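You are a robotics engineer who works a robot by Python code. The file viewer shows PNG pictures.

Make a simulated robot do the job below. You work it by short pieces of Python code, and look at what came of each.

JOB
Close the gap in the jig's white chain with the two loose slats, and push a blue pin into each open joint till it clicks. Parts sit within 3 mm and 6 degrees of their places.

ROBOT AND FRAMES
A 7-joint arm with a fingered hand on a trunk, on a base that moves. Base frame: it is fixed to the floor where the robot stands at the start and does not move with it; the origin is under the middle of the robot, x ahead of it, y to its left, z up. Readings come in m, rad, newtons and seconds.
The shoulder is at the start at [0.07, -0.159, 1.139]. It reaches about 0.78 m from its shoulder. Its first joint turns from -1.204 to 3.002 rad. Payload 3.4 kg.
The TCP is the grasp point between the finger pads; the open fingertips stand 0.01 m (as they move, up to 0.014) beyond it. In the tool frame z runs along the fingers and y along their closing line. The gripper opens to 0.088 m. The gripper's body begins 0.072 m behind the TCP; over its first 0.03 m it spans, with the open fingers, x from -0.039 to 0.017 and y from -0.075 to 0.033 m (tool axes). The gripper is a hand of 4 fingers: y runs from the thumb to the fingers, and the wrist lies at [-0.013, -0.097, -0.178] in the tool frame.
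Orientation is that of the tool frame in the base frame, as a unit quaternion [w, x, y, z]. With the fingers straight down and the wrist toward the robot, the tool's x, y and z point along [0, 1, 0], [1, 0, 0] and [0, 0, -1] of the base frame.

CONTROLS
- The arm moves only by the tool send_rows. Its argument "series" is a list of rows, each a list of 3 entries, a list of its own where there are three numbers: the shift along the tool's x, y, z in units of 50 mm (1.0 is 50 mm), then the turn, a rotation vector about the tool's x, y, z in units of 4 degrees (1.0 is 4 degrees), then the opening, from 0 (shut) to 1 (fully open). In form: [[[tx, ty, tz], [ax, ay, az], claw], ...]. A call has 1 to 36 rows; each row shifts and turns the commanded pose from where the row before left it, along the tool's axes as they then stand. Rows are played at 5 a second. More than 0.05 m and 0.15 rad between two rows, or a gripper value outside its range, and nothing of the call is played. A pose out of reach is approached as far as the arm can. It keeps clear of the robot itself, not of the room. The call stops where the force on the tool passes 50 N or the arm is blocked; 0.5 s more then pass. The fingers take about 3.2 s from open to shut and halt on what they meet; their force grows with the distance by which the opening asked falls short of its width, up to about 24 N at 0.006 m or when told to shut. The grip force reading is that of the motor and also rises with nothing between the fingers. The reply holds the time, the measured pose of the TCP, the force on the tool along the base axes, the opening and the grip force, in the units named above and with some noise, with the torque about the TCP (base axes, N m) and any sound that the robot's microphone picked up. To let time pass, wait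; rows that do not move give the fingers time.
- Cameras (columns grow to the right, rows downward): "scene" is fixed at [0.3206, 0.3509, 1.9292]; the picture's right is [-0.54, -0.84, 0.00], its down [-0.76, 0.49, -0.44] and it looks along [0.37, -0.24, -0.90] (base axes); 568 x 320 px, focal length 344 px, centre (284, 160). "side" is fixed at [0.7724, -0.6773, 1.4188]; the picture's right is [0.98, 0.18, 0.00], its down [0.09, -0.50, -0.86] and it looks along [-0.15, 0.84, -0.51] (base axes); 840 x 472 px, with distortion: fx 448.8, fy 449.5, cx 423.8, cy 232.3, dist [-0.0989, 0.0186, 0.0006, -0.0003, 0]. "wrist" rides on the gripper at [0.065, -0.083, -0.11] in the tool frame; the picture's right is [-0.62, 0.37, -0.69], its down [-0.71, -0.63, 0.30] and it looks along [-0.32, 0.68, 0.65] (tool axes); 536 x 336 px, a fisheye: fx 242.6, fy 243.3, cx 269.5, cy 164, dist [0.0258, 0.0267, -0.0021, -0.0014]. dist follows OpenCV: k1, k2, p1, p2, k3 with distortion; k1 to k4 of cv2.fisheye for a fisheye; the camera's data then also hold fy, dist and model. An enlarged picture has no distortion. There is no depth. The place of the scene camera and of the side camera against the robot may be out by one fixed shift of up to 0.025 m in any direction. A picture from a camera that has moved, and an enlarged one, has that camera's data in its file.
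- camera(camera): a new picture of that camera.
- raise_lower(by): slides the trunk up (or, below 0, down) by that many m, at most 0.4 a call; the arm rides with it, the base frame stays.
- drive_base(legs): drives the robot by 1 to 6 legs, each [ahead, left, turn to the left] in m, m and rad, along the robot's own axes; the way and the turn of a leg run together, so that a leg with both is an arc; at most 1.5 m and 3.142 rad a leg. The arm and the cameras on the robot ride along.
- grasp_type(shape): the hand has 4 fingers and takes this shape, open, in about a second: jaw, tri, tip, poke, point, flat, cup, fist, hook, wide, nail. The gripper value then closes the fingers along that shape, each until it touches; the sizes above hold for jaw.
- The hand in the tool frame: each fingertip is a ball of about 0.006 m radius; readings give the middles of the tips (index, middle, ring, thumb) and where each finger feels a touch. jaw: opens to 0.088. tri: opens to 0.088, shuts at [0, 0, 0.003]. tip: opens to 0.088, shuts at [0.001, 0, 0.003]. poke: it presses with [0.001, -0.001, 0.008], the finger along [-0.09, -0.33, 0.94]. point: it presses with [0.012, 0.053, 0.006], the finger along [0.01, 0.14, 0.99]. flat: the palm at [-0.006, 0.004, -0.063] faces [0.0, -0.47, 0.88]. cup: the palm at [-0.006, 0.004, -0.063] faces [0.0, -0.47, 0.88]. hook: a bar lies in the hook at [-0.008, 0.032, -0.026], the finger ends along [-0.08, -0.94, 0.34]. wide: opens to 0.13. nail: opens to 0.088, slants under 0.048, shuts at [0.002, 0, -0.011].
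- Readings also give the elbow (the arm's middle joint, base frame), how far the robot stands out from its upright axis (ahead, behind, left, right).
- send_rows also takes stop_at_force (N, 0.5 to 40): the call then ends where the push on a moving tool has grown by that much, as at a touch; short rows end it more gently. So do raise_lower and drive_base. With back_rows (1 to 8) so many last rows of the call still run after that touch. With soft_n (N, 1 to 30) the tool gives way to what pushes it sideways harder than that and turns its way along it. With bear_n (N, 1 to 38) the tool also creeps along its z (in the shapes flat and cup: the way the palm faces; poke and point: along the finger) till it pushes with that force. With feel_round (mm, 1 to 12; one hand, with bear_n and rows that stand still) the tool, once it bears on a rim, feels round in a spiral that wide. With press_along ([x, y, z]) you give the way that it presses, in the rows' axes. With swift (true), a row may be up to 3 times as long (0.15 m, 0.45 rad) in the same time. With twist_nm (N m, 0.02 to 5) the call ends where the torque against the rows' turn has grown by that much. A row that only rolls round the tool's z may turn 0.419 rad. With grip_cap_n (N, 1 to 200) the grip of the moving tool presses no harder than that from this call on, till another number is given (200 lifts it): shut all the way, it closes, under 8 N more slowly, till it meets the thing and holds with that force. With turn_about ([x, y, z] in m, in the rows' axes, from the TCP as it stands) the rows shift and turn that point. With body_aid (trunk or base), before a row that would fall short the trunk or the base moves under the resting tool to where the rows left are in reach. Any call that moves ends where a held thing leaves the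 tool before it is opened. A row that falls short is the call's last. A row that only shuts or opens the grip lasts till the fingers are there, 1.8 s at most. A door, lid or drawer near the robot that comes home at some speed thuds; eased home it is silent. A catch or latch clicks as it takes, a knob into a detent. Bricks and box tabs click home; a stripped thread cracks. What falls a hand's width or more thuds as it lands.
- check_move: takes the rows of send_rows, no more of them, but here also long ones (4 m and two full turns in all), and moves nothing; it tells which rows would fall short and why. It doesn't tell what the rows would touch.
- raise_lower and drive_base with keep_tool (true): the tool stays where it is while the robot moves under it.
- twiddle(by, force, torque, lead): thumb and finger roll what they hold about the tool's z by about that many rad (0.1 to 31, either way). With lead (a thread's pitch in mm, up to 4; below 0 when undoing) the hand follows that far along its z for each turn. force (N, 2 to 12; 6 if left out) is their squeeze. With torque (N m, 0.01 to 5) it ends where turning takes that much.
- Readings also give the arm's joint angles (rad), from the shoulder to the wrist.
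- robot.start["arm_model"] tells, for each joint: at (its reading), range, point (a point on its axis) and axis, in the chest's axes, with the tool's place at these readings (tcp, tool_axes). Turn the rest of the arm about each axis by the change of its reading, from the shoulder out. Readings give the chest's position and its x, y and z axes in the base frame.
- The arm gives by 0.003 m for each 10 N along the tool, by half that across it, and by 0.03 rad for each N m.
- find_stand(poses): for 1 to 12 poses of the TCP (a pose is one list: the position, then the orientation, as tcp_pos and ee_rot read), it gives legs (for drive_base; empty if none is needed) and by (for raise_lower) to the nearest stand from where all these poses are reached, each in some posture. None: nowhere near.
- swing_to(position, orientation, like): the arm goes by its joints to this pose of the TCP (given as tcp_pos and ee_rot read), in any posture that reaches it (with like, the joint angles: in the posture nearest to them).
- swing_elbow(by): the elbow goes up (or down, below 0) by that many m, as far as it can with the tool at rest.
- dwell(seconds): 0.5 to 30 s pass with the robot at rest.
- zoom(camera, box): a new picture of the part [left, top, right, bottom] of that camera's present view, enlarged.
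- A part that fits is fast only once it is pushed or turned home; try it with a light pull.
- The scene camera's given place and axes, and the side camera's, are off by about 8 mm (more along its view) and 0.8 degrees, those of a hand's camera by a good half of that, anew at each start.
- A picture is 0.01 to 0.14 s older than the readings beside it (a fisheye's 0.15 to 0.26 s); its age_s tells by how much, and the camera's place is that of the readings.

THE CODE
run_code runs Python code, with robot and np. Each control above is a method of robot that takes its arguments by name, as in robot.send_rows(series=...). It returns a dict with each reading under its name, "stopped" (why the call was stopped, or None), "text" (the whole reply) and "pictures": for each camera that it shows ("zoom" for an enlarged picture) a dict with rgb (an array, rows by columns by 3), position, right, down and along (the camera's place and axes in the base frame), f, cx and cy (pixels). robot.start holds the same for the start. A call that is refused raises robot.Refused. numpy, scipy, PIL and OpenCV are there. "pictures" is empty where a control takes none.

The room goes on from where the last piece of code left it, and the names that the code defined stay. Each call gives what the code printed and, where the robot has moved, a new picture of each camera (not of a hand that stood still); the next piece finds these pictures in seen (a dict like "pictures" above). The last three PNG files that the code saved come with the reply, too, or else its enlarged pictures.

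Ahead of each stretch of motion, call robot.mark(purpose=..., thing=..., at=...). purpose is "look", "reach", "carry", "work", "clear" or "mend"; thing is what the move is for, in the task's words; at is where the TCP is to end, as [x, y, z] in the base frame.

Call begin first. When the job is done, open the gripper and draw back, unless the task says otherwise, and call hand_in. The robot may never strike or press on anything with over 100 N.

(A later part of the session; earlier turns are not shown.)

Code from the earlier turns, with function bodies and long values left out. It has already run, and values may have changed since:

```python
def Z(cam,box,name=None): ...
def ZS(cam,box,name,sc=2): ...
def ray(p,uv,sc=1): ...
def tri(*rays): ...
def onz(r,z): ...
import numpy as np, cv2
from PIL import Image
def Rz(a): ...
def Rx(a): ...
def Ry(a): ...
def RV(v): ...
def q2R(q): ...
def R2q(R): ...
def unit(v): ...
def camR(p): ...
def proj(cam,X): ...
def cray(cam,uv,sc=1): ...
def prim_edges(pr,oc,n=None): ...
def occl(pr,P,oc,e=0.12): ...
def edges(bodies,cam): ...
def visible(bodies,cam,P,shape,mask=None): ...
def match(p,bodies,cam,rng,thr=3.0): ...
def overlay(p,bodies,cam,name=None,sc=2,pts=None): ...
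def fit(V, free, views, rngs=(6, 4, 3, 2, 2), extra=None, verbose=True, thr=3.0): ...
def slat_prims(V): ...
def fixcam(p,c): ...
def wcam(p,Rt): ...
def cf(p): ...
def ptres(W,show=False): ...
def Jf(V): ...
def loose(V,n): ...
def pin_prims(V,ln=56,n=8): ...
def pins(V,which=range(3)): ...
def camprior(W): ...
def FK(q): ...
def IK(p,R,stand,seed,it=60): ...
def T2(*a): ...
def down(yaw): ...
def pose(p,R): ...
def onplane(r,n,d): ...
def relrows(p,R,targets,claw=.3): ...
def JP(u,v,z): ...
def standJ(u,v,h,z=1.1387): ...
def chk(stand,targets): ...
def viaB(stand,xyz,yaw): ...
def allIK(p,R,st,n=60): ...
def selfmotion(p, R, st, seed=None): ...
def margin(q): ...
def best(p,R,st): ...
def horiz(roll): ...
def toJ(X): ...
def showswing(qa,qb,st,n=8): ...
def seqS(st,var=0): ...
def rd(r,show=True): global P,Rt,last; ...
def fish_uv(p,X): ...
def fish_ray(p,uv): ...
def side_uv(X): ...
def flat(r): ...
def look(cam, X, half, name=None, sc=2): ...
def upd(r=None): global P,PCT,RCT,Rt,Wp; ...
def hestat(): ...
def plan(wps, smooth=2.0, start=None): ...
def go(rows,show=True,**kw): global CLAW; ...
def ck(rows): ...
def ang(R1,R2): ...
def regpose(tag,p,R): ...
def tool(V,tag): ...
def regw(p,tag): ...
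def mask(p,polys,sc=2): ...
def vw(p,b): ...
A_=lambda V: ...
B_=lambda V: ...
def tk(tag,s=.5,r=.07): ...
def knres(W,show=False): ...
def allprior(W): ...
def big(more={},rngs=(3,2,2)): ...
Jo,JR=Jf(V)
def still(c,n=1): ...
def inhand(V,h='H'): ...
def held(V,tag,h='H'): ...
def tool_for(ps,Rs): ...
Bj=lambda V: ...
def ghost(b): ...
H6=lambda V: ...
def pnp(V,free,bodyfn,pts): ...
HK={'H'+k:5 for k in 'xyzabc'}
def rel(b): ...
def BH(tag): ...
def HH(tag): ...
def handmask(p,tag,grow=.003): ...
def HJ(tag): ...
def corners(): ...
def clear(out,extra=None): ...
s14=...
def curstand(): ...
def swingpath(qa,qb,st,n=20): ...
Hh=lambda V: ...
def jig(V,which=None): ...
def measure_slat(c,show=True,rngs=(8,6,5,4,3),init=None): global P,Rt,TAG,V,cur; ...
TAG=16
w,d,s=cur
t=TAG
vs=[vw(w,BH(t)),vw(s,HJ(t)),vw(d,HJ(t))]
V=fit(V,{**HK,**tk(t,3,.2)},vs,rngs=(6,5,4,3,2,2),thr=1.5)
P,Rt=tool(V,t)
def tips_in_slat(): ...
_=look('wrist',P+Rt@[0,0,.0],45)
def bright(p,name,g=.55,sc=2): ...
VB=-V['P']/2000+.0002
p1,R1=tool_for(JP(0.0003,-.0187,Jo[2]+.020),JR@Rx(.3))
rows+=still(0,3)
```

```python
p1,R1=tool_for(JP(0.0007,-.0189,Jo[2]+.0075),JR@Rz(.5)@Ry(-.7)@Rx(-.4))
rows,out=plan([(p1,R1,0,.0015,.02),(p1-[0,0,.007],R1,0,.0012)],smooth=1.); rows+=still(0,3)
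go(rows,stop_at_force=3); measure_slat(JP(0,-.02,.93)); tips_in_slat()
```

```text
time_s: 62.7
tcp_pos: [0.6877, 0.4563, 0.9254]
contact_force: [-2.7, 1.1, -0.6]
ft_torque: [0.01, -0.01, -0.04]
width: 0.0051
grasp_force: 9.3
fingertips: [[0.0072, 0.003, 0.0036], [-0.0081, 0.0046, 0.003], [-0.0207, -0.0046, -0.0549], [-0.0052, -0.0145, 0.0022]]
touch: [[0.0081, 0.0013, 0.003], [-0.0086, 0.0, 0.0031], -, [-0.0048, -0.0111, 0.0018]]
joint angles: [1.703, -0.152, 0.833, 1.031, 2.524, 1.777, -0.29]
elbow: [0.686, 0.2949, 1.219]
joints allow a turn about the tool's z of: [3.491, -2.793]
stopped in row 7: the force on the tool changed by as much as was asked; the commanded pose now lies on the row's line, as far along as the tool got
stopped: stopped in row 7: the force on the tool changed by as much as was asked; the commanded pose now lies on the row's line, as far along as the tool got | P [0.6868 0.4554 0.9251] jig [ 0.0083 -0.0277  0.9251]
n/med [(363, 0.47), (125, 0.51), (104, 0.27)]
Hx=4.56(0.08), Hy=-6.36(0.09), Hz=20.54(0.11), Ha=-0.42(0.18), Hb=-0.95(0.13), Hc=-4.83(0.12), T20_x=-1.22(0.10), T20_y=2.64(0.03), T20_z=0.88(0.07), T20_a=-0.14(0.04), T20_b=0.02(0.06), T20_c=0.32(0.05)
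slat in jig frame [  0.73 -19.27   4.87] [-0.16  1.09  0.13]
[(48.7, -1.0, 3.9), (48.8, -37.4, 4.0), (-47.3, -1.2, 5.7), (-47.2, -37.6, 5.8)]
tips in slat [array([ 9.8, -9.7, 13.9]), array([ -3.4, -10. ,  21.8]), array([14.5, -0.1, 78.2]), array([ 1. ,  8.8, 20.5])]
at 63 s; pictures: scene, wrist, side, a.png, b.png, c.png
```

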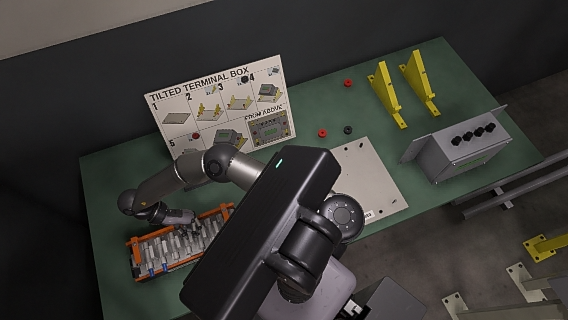

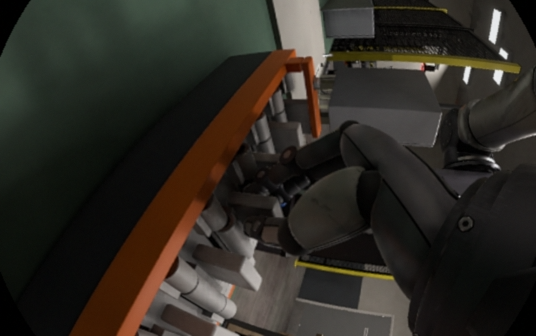

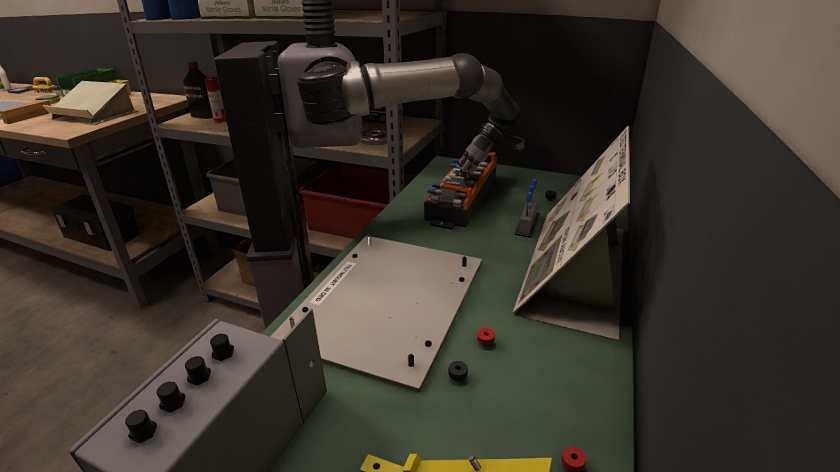

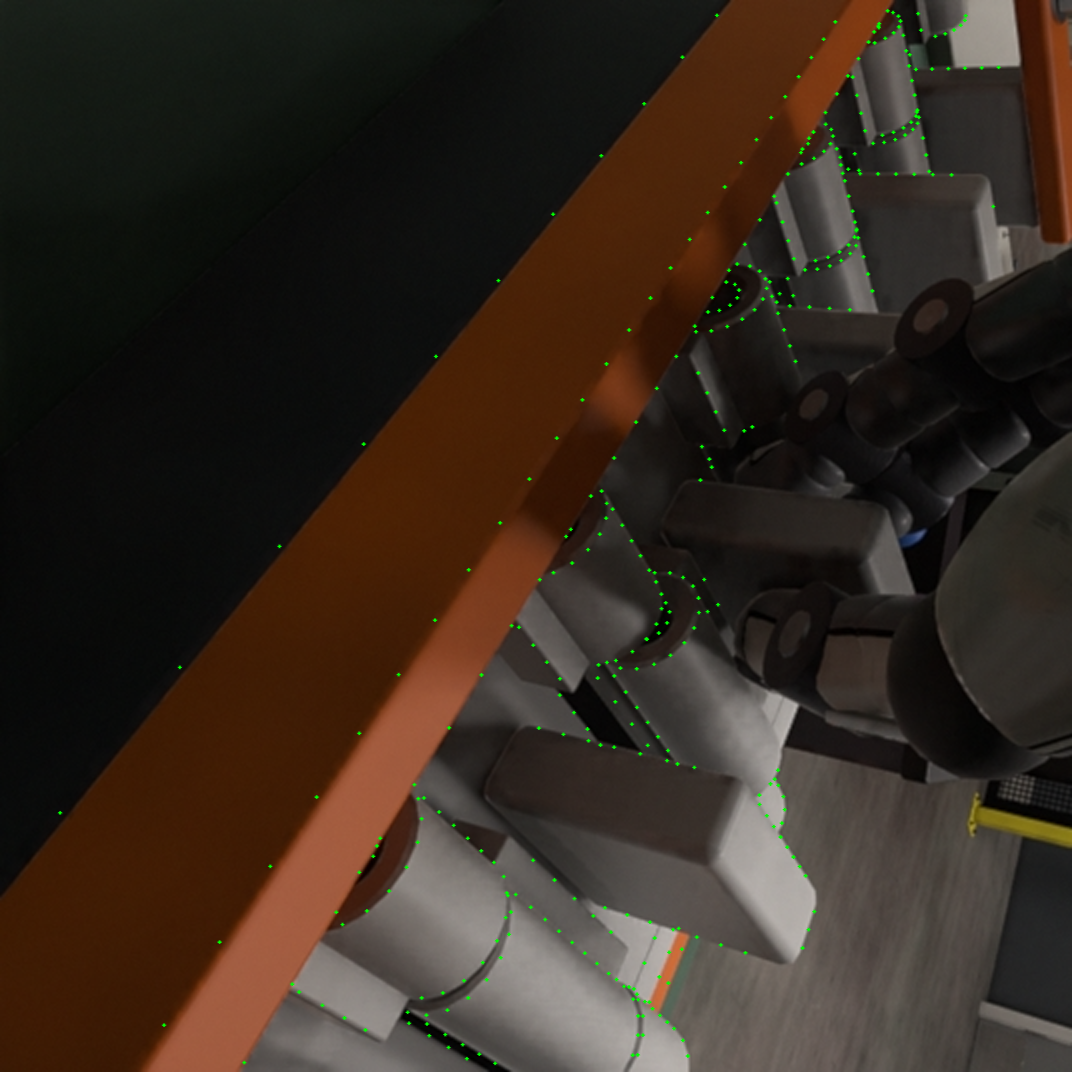

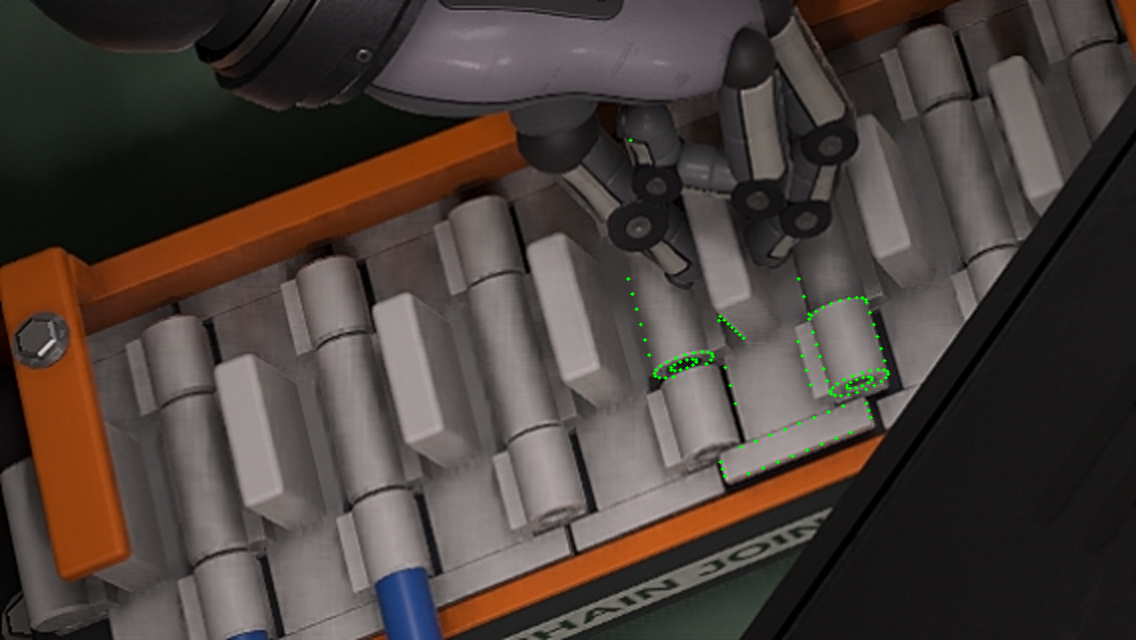

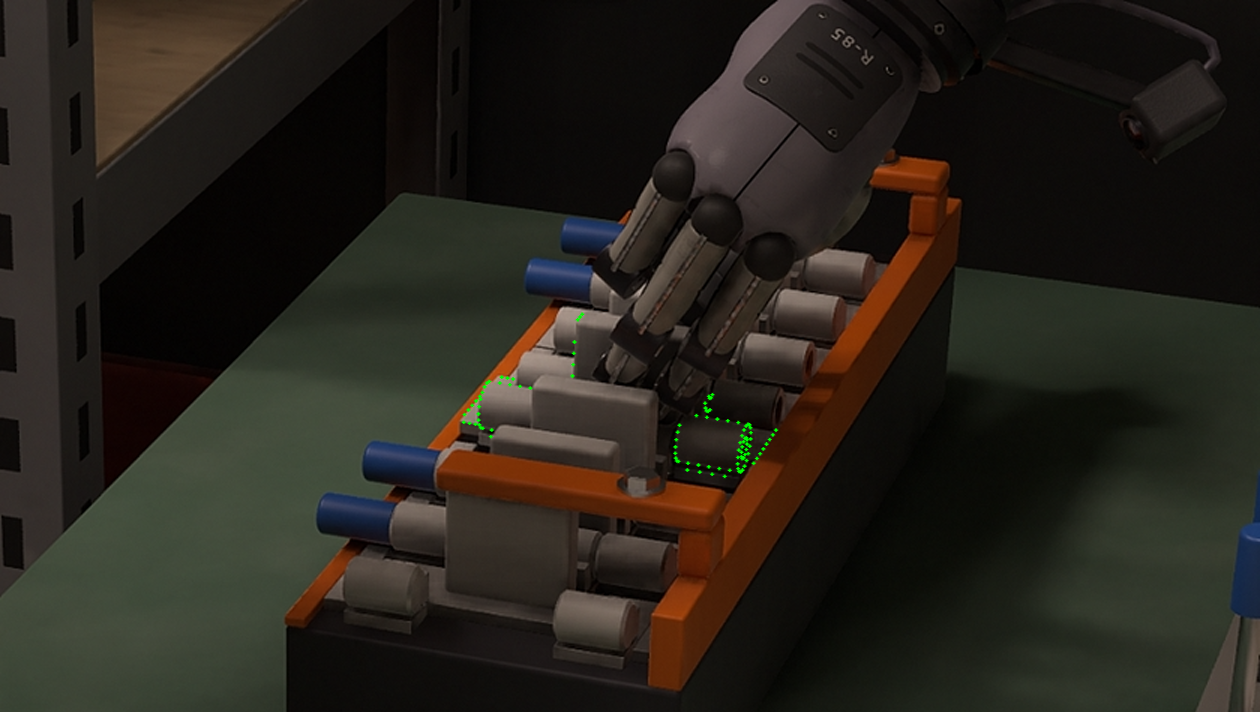

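```python
ev=JR[:,1]; eu=JR[:,0]; ez=np.array([0,0,1.])
robot.mark(purpose='clear',thing='second loose slat',at=(P+.005*ev+.012*ez).tolist())
tg=[(P+.0007*ev+.0003*ez,Rt),(P+.0022*ev+.002*ez,Rt),(P+.0036*ev+.005*ez,Rt),(P+.0046*ev+.008*ez,Rt),(P+.005*ev+.012*ez,Rt)]
rows=relrows(P,Rt,tg,.17)+still(.17,1)
go(rows)
s21=look('scene',JP(0,.02,.92),47,'b.png'); d21=look('side',JP(0,-.02,.93),68,'c.png',1.5); w21=look('wrist',P+Rt@[0.018,0,.03],100); bright(w21,'a.png')
```

```text
time_s: 65.1
tcp_pos: [0.6881, 0.4618, 0.9375]
contact_force: [0.2, -0.8, -0.2]
ft_torque: [-0.01, -0.01, -0.02]
width: 0.0153
grasp_force: 0.1
fingertips: [[0.007, 0.0131, 0.0025], [-0.0072, 0.0131, 0.0028], [-0.0207, -0.0056, -0.0468], [-0.0018, -0.0139, 0.003]]
joint angles: [1.719, -0.159, 0.848, 1.019, 2.534, 1.801, -0.283]
elbow: [0.6815, 0.2971, 1.225]
joints allow a turn about the tool's z of: [3.491, -2.967]
stopped: None | P [0.6881 0.4611 0.9356] jig [ 0.0086 -0.0218  0.9356]
at 65 s; pictures: scene, wrist, side, b.png, c.png, a.png
```

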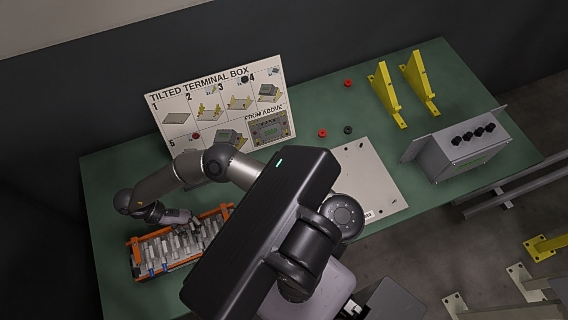

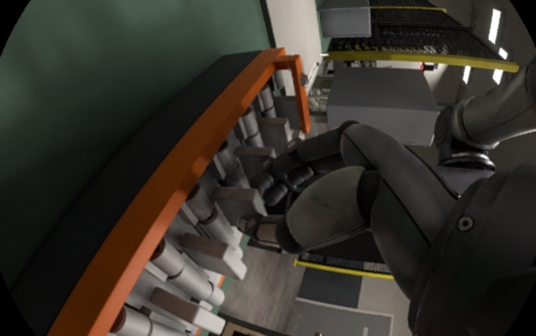

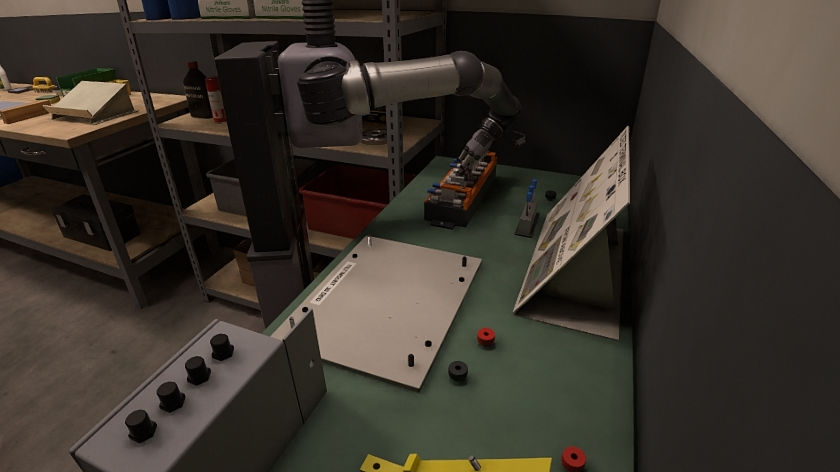

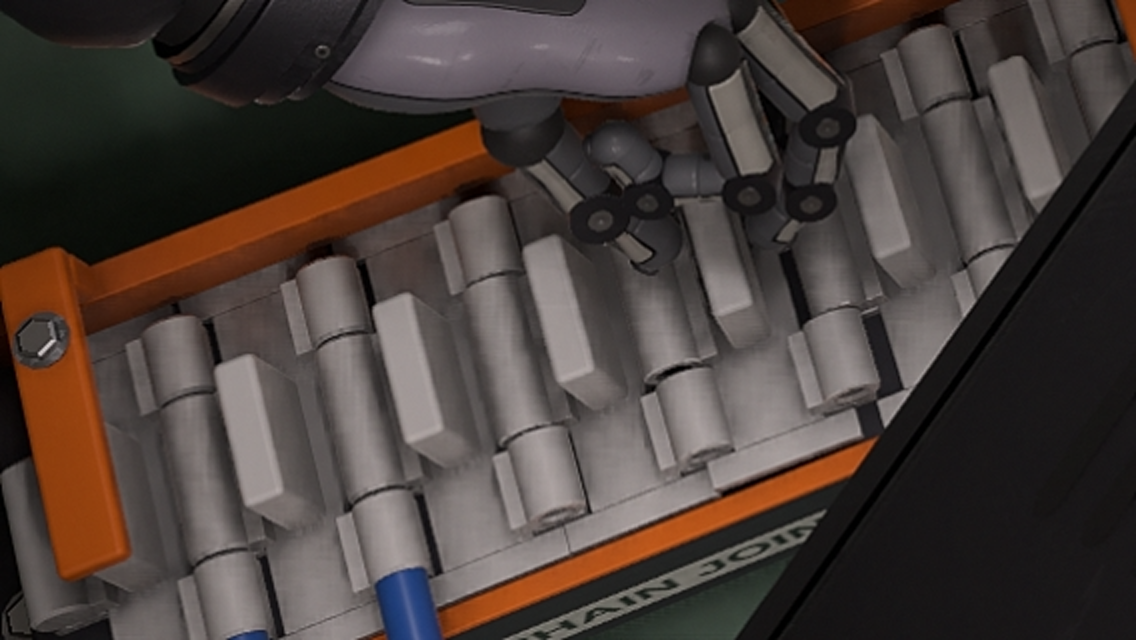

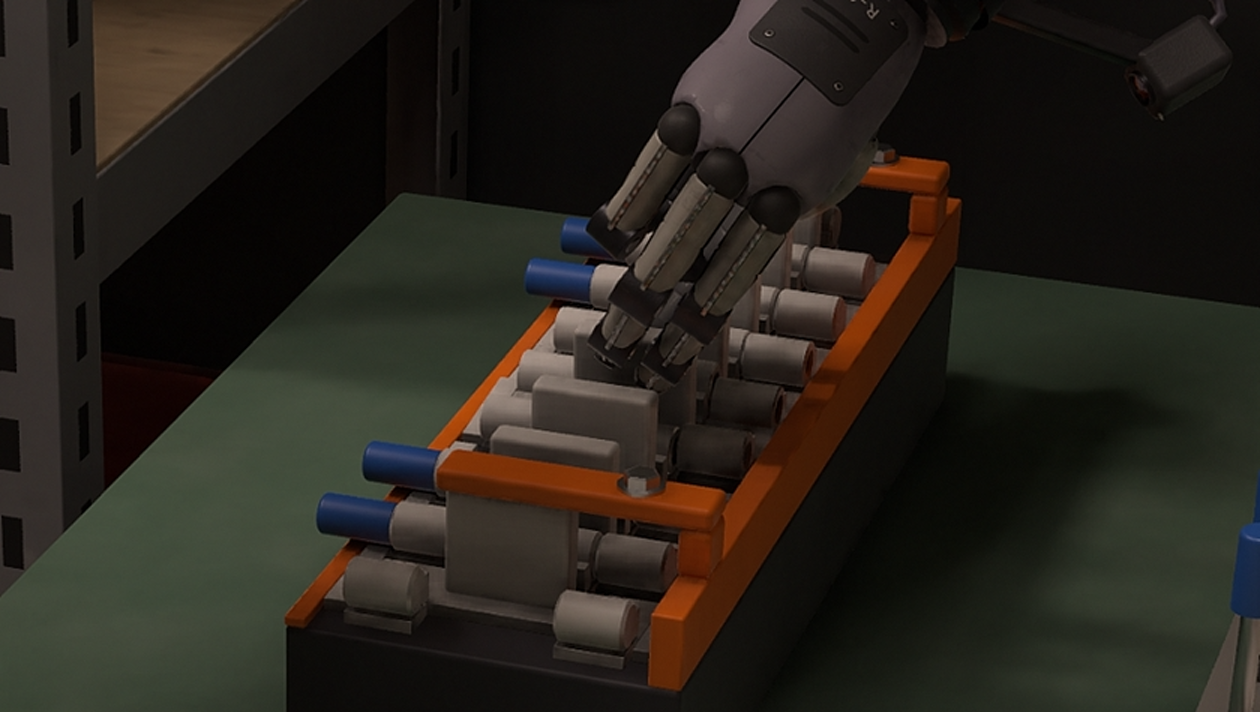

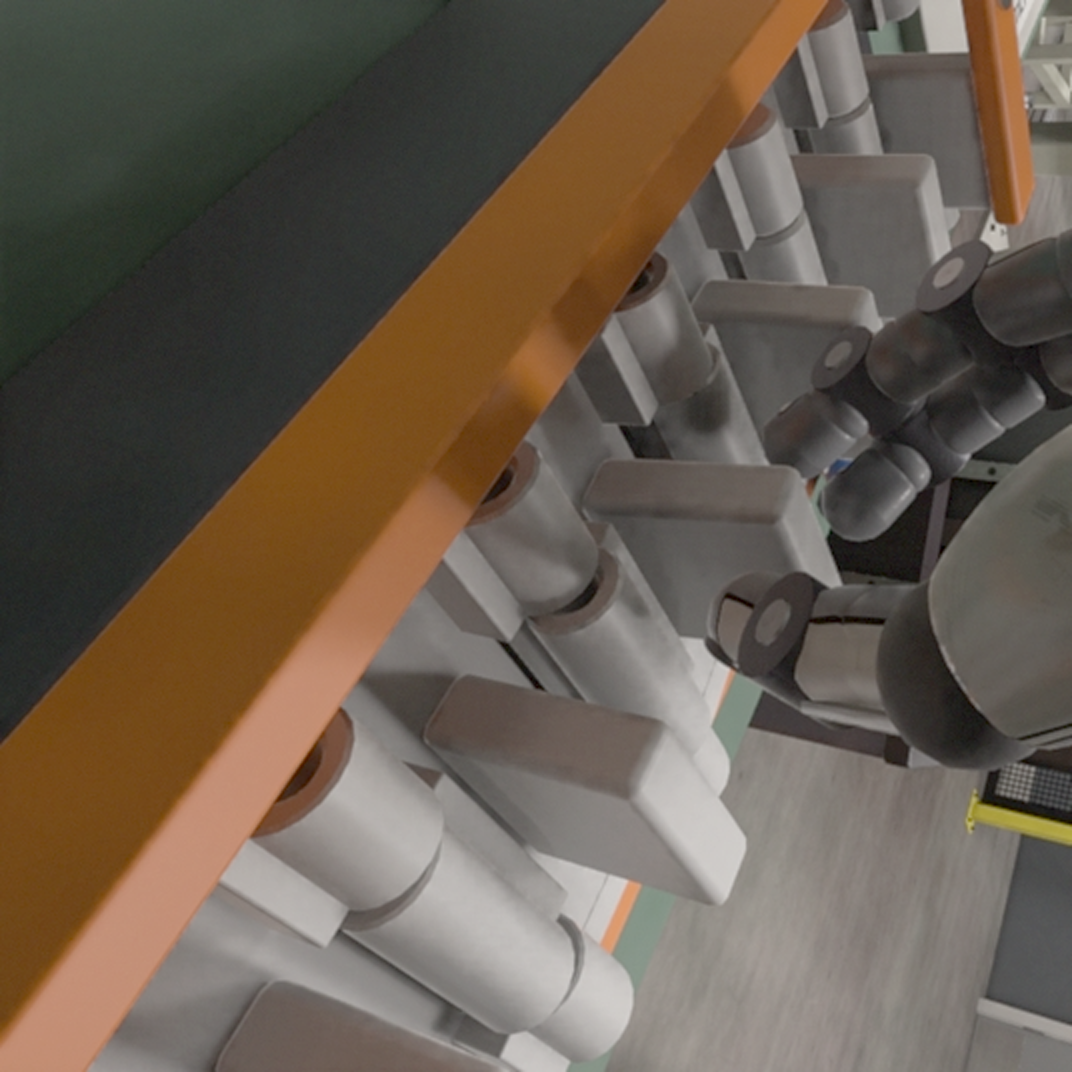

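```python
TAG=21; t=21; regw(w21,t)
for k in 'xyz': V['T21_'+k]=V['T20_'+k]
handmask(w21,t,.0005); handmask(d21,t,.001); handmask(s21,t,.001); s21['mask']|=s14['mask']
V.update(Fx=.6,Fy=-15.5,Fz=2.4,Fa=5.3,Fb=0,Fc=0,S6y=1.5,S6t=0,S6x=.3)
def freeslat(V):
    o,R=Jf(V); return (o+R@np.array([V['Fx'],V['Fy'],V['Fz']])/1000,R@RV(np.radians([V['Fa'],V['Fb'],V['Fc']])),slat_prims(V))
BF=lambda V:[freeslat(V)]+jig(V)
FK_={'F'+k:4 for k in 'xyzabc'}; SK=lambda ii,s=1.:{f'S{i}{k}':s for i in ii for k in 'xyt'}
vs=[vw(w21,BF),vw(s21,BF),vw(d21,BF)]
V=fit(V,{**FK_,**SK([6])},vs[1:],rngs=(6,5,4,3,2),thr=1.5)
V=fit(V,tk(t,3,.2),vs[:1],rngs=(10,8,6,5,4,3),thr=1.5)
V=fit(V,{**FK_,**SK([2,3,6]),**tk(t,3,.2)},vs,rngs=(4,3,2,2),thr=1.5); P,Rt=tool(V,t)
o,R,_=freeslat(V); print('tips in slat',[((P+Rt@np.array(x)-o)@R*1000).round(1) for x in last['fingertips']]); print([(JR.T@(P+Rt@np.array(x)-Jo)*1000).round(1) for x in last['fingertips']])
for (p,c_,b),n in zip(vs,'abc'): overlay(p,b(V),c_(V),n+'.png',1.5 if n=='c' else 2)
```

```text
n/med [(1115, 0.47), (1007, 0.5)]
Fx=0.78(0.07), Fy=-15.38(0.12), Fz=2.27(0.11), Fa=5.12(0.31), Fb=0.15(0.15), Fc=-0.03(0.14), S6x=0.36(0.06), S6y=1.46(0.08), S6t=0.25(0.13)
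n/med [(450, 0.44)]
T21_x=-1.74(0.07), T21_y=1.99(0.03), T21_z=2.50(0.05), T21_a=0.03(0.04), T21_b=-0.14(0.06), T21_c=0.02(0.04)
n/med [(428, 0.27), (1109, 0.47), (1012, 0.48)]
Fx=0.76(0.06), Fy=-15.29(0.07), Fz=2.31(0.06), Fa=5.21(0.19), Fb=0.14(0.12), Fc=0.07(0.10), S2x=0.23(0.06), S2y=-0.16(0.06), S2t=-0.02(0.11), S3x=0.28(0.05), S3y=-0.13(0.05), S3t=0.09(0.08), S6x=0.39(0.05), S6y=1.48(0.05), S6t=0.10(0.09), T21_x=-1.80(0.09), T21_y=1.97(0.05), T21_z=2.43(0.07), T21_a=0.01(0.05), T21_b=-0.18(0.06), T21_c=0.04(0.05)
tips in slat [array([  9.3, -15.8,  31.3]), array([ -3.1, -13.9,  37.9]), array([11.3,  9.8, 85. ]), array([ 3.7, 12.1, 31.7])]
[array([ 10.2, -33.8,  32. ]), array([ -2.2, -32.6,  38.8]), array([ 12.3, -13.3,  87.8]), array([ 4.5, -6.2, 35. ])]
at 65 s; pictures: a.png, b.png, c.png
```

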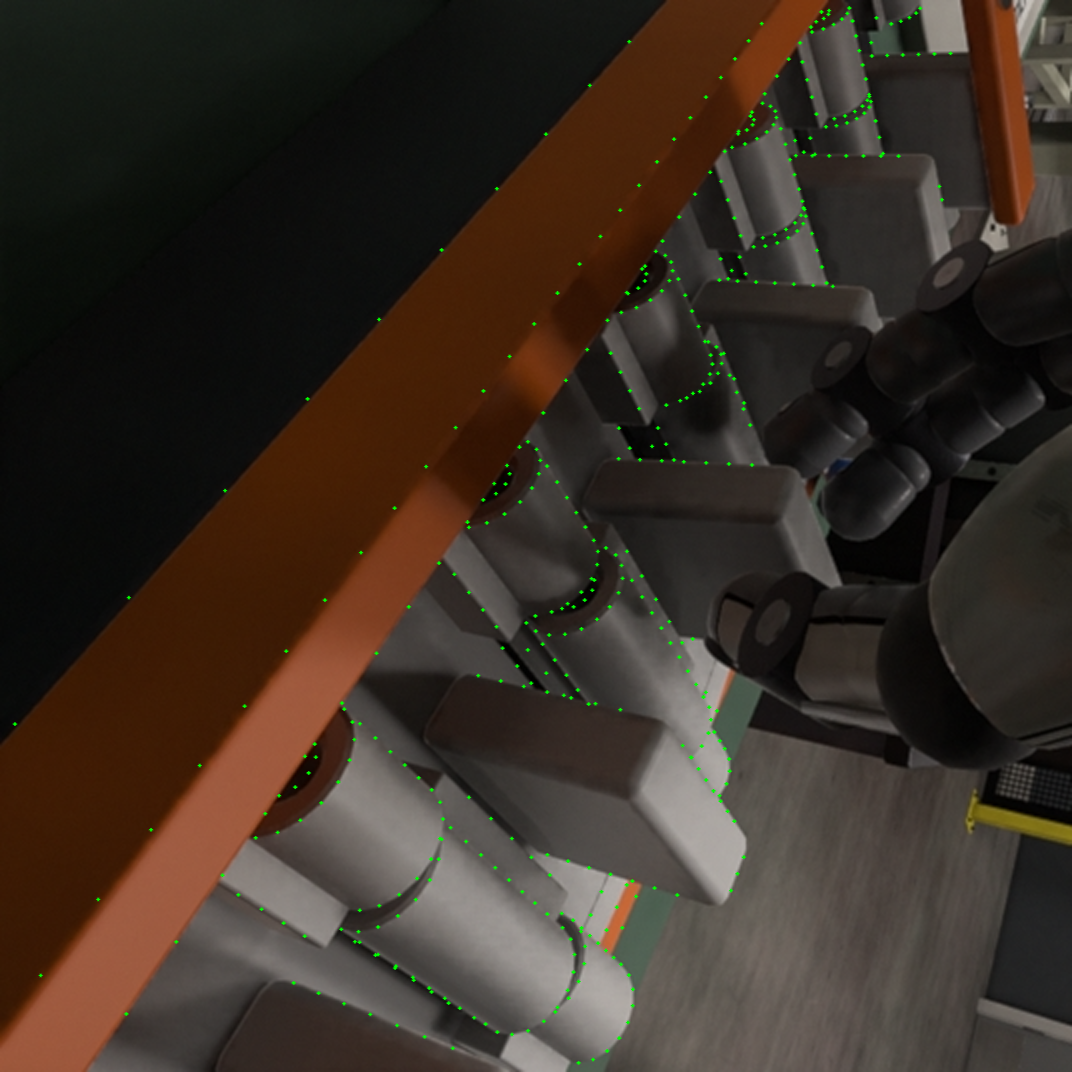

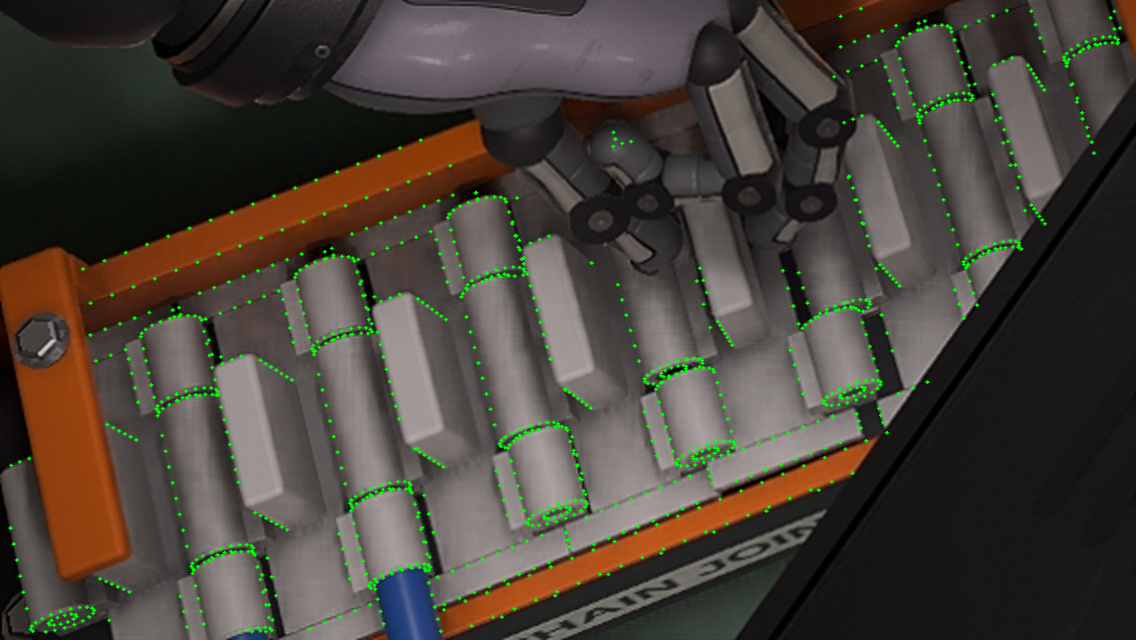

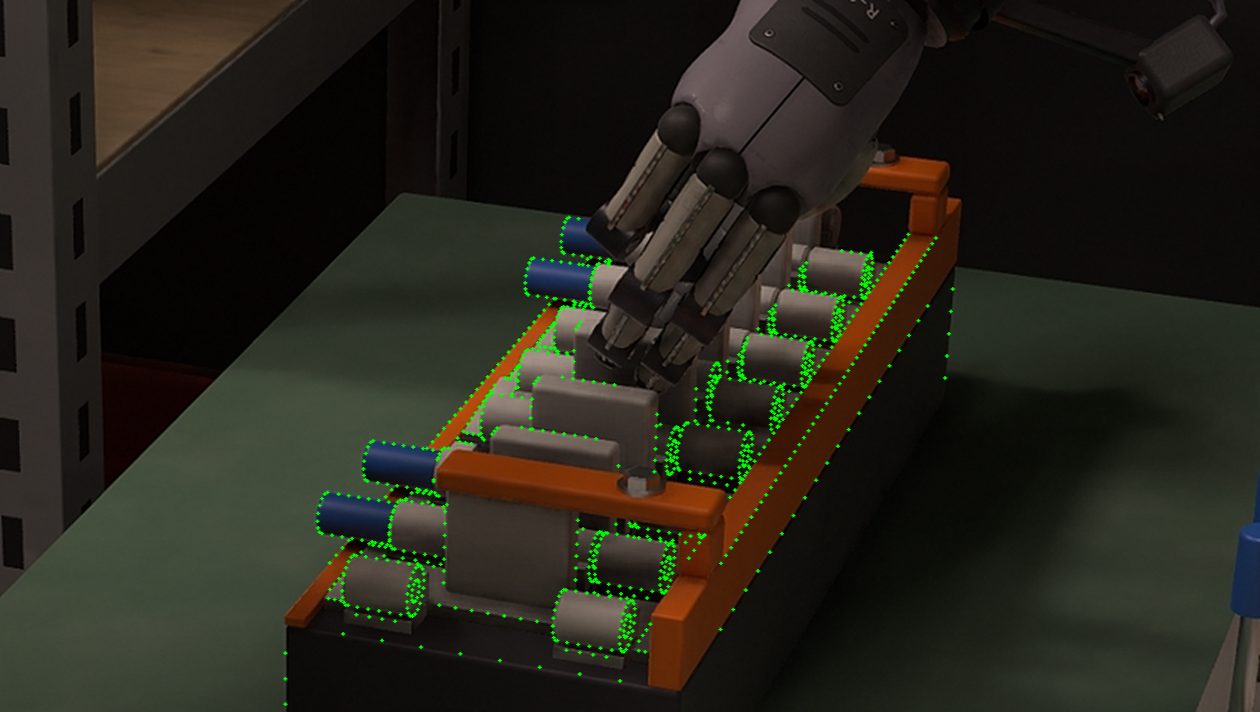

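```python
robot.mark(purpose='mend',thing='second loose slat',at=(P-.002*ez).tolist())
def measure_free(show=True):
    global TAG,V,P,Rt,cur
    TAG+=1; t=TAG
    w=regw(look('wrist',P+Rt@[0.018,0,.03],100),t); d=look('side',JP(0,-.02,.93),68); s=look('scene',JP(0,.02,.92),47)
    for k in 'xyz': V[f'T{t}_{k}']=V[f'T{t-1}_{k}']
    handmask(w,t,.0005); handmask(d,t,.001); handmask(s,t,.001); s['mask']|=s14['mask']; cur=(w,d,s)
    vs=[vw(w,BF),vw(s,BF),vw(d,BF)]
    V=fit(V,{**FK_,**SK([6])},vs[1:],rngs=(8,8,6,5,4,3,2),thr=1.5,verbose=False)
    V=fit(V,tk(t,3,.2),vs[:1],rngs=(10,8,6,5,4,3),thr=1.5,verbose=False)
    V=fit(V,{**FK_,**SK([2,3,6]),**tk(t,3,.2)},vs,rngs=(4,3,2,2),thr=1.5); P,Rt=tool(V,t)
    print('tips',[(JR.T@(P+Rt@np.array(x)-Jo)*1000).round(1) for x in last['fingertips']])
    for (p,c_,b),n in zip(vs[:2],'ab'): overlay(p,b(V),c_(V),n+'.png',2)
rows=relrows(P,Rt,[(P,Rt),(P-.001*ez-.0002*ev,Rt),(P-.002*ez-.0004*ev,Rt)],.137)+still(.137,3)
go(rows); measure_free()
```

```text
time_s: 66.9
tcp_pos: [0.6876, 0.4611, 0.9354]
contact_force: [0.1, 0.0, -0.3]
mean force: [0.55, 0.4, 1.44]
ft_torque: [0.02, 0.0, 0.0]
width: 0.0123
grasp_force: 0.9
fingertips: [[0.0076, 0.011, 0.0031], [-0.0073, 0.0114, 0.0033], [-0.0206, -0.0053, -0.0482], [0.0005, -0.0109, 0.002]]
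joint angles: [1.717, -0.159, 0.846, 1.023, 2.532, 1.798, -0.281]
elbow: [0.6857, 0.2987, 1.2255]
joints allow a turn about the tool's z of: [3.491, -2.967]
stopped: None | P [0.6868 0.4599 0.9341] jig [ 0.0076 -0.0233  0.9341]
n/med [(431, 0.28), (1137, 0.48), (1026, 0.48)]
Fx=0.63(0.06), Fy=-20.76(0.07), Fz=0.02(0.06), Fa=-0.06(0.19), Fb=-0.00(0.11), Fc=0.02(0.10), S2x=0.26(0.06), S2y=-0.07(0.06), S2t=-0.13(0.12), S3x=0.27(0.05), S3y=-0.10(0.05), S3t=0.07(0.08), S6x=0.43(0.05), S6y=1.50(0.05), S6t=0.09(0.08), T22_x=-1.16(0.09), T22_y=3.19(0.05), T22_z=2.00(0.07), T22_a=0.01(0.04), T22_b=-0.14(0.06), T22_c=0.13(0.05)
tips [array([ 10. , -32. ,  29.2]), array([ -3. , -31.1,  36.5]), array([ 12.5, -13.7,  87.1]), array([ 6.1, -9.5, 32.9])]
at 67 s; pictures: scene, wrist, side, a.png, b.png
```

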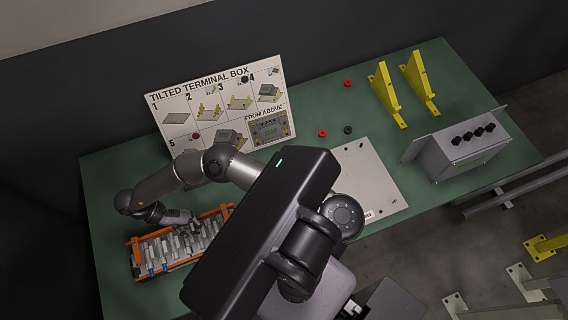

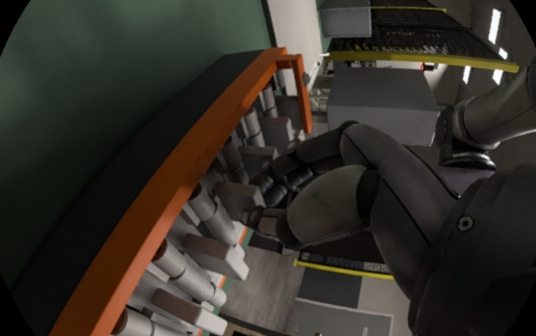

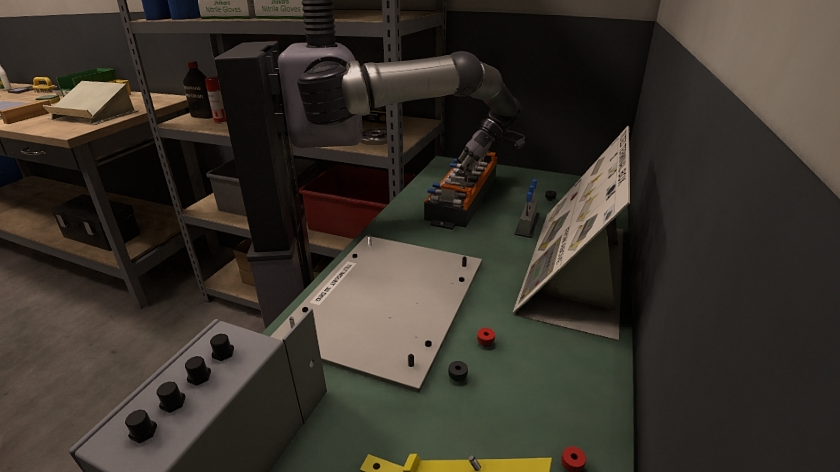

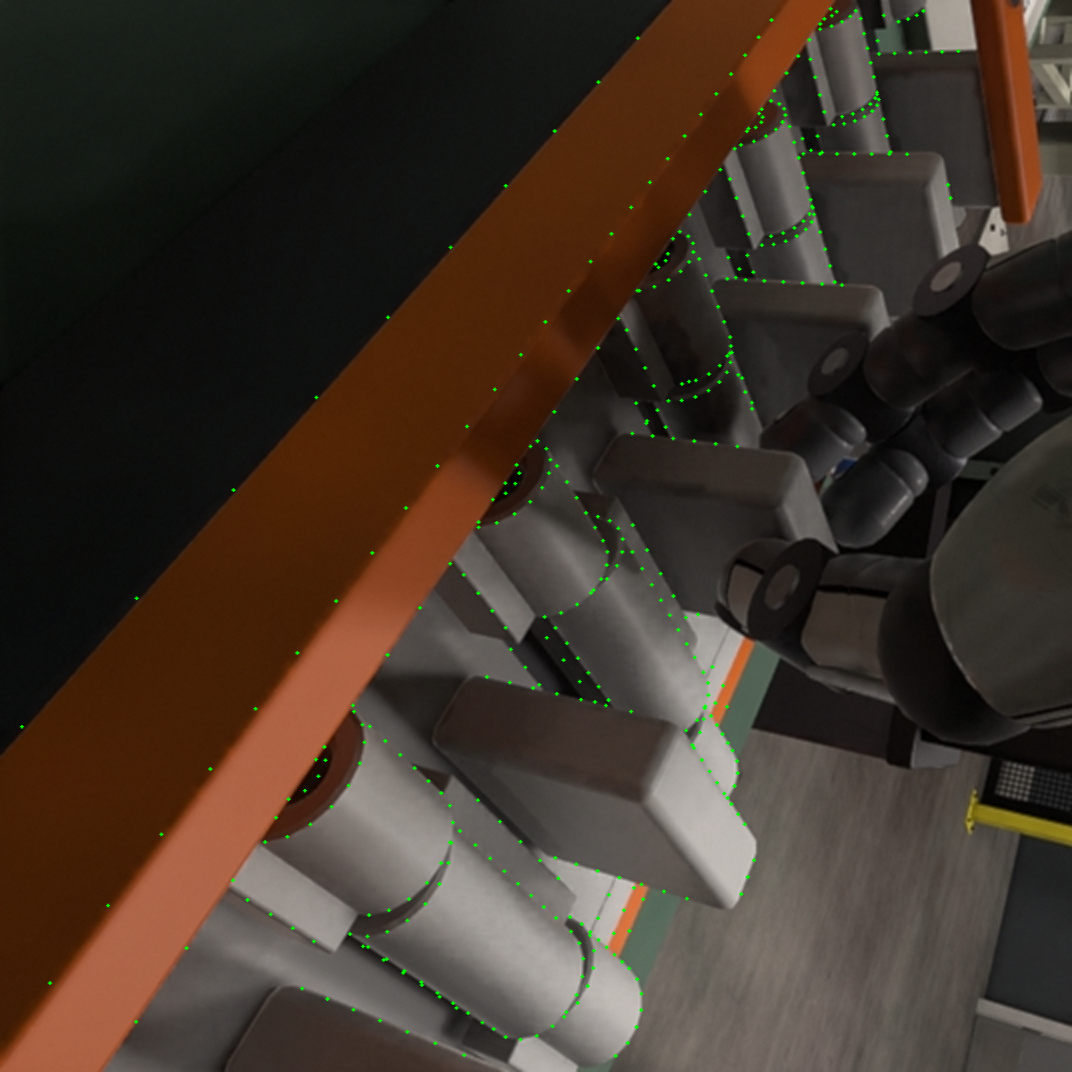

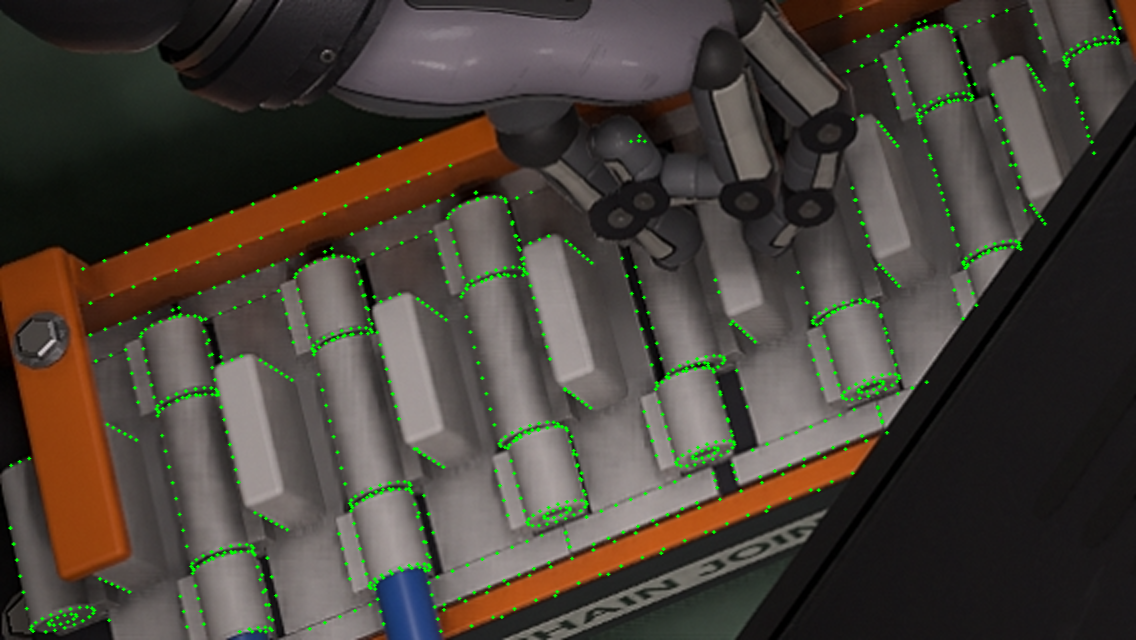

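```python
rows=relrows(P,Rt,[(P+.0008*ev,Rt),(P+.0016*ev,Rt),(P+.0024*ev,Rt)],.137)+still(.137,2)
go(rows); V['Fy']=-19.3; measure_free()
```

```text
time_s: 68.5
tcp_pos: [0.6871, 0.4633, 0.9359]
contact_force: [-0.5, -0.1, 0.5]
mean force: [0.08, -0.31, 0.5]
ft_torque: [-0.02, 0.0, -0.05]
width: 0.0113
grasp_force: 0.6
fingertips: [[0.0079, 0.0123, 0.0031], [-0.0073, 0.0114, 0.0033], [-0.0203, -0.0058, -0.0508], [0.0002, -0.0104, 0.0017]]
touch: [-, [-0.006, 0.0054, 0.0046], -, -]
joint angles: [1.714, -0.166, 0.848, 1.011, 2.534, 1.805, -0.283]
elbow: [0.6839, 0.2975, 1.2258]
joints allow a turn about the tool's z of: [3.491, -2.967]
stopped: None | P [0.6874 0.4639 0.9358] jig [ 0.0074 -0.0192  0.9358]
n/med [(393, 0.59), (1134, 0.48), (1052, 0.5)]
Fx=0.39(0.07), Fy=-18.80(0.08), Fz=-0.06(0.07), Fa=0.07(0.19), Fb=0.16(0.12), Fc=-1.42(0.11), S2x=0.25(0.06), S2y=-0.17(0.06), S2t=-0.04(0.11), S3x=0.24(0.05), S3y=-0.14(0.05), S3t=0.26(0.09), S6x=0.59(0.05), S6y=1.51(0.05), S6t=0.30(0.09), T23_x=0.55(0.11), T23_y=1.81(0.07), T23_z=2.52(0.09), T23_a=0.27(0.05), T23_b=-0.50(0.07), T23_c=-0.36(0.06)
tips [array([ 11.8, -30.2,  31.2]), array([ -1.4, -27.9,  38.5]), array([ 15.6, -10.8,  91.5]), array([ 7.9, -6.9, 35.6])]
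at 69 s; pictures: scene, wrist, side, a.png, b.png
```

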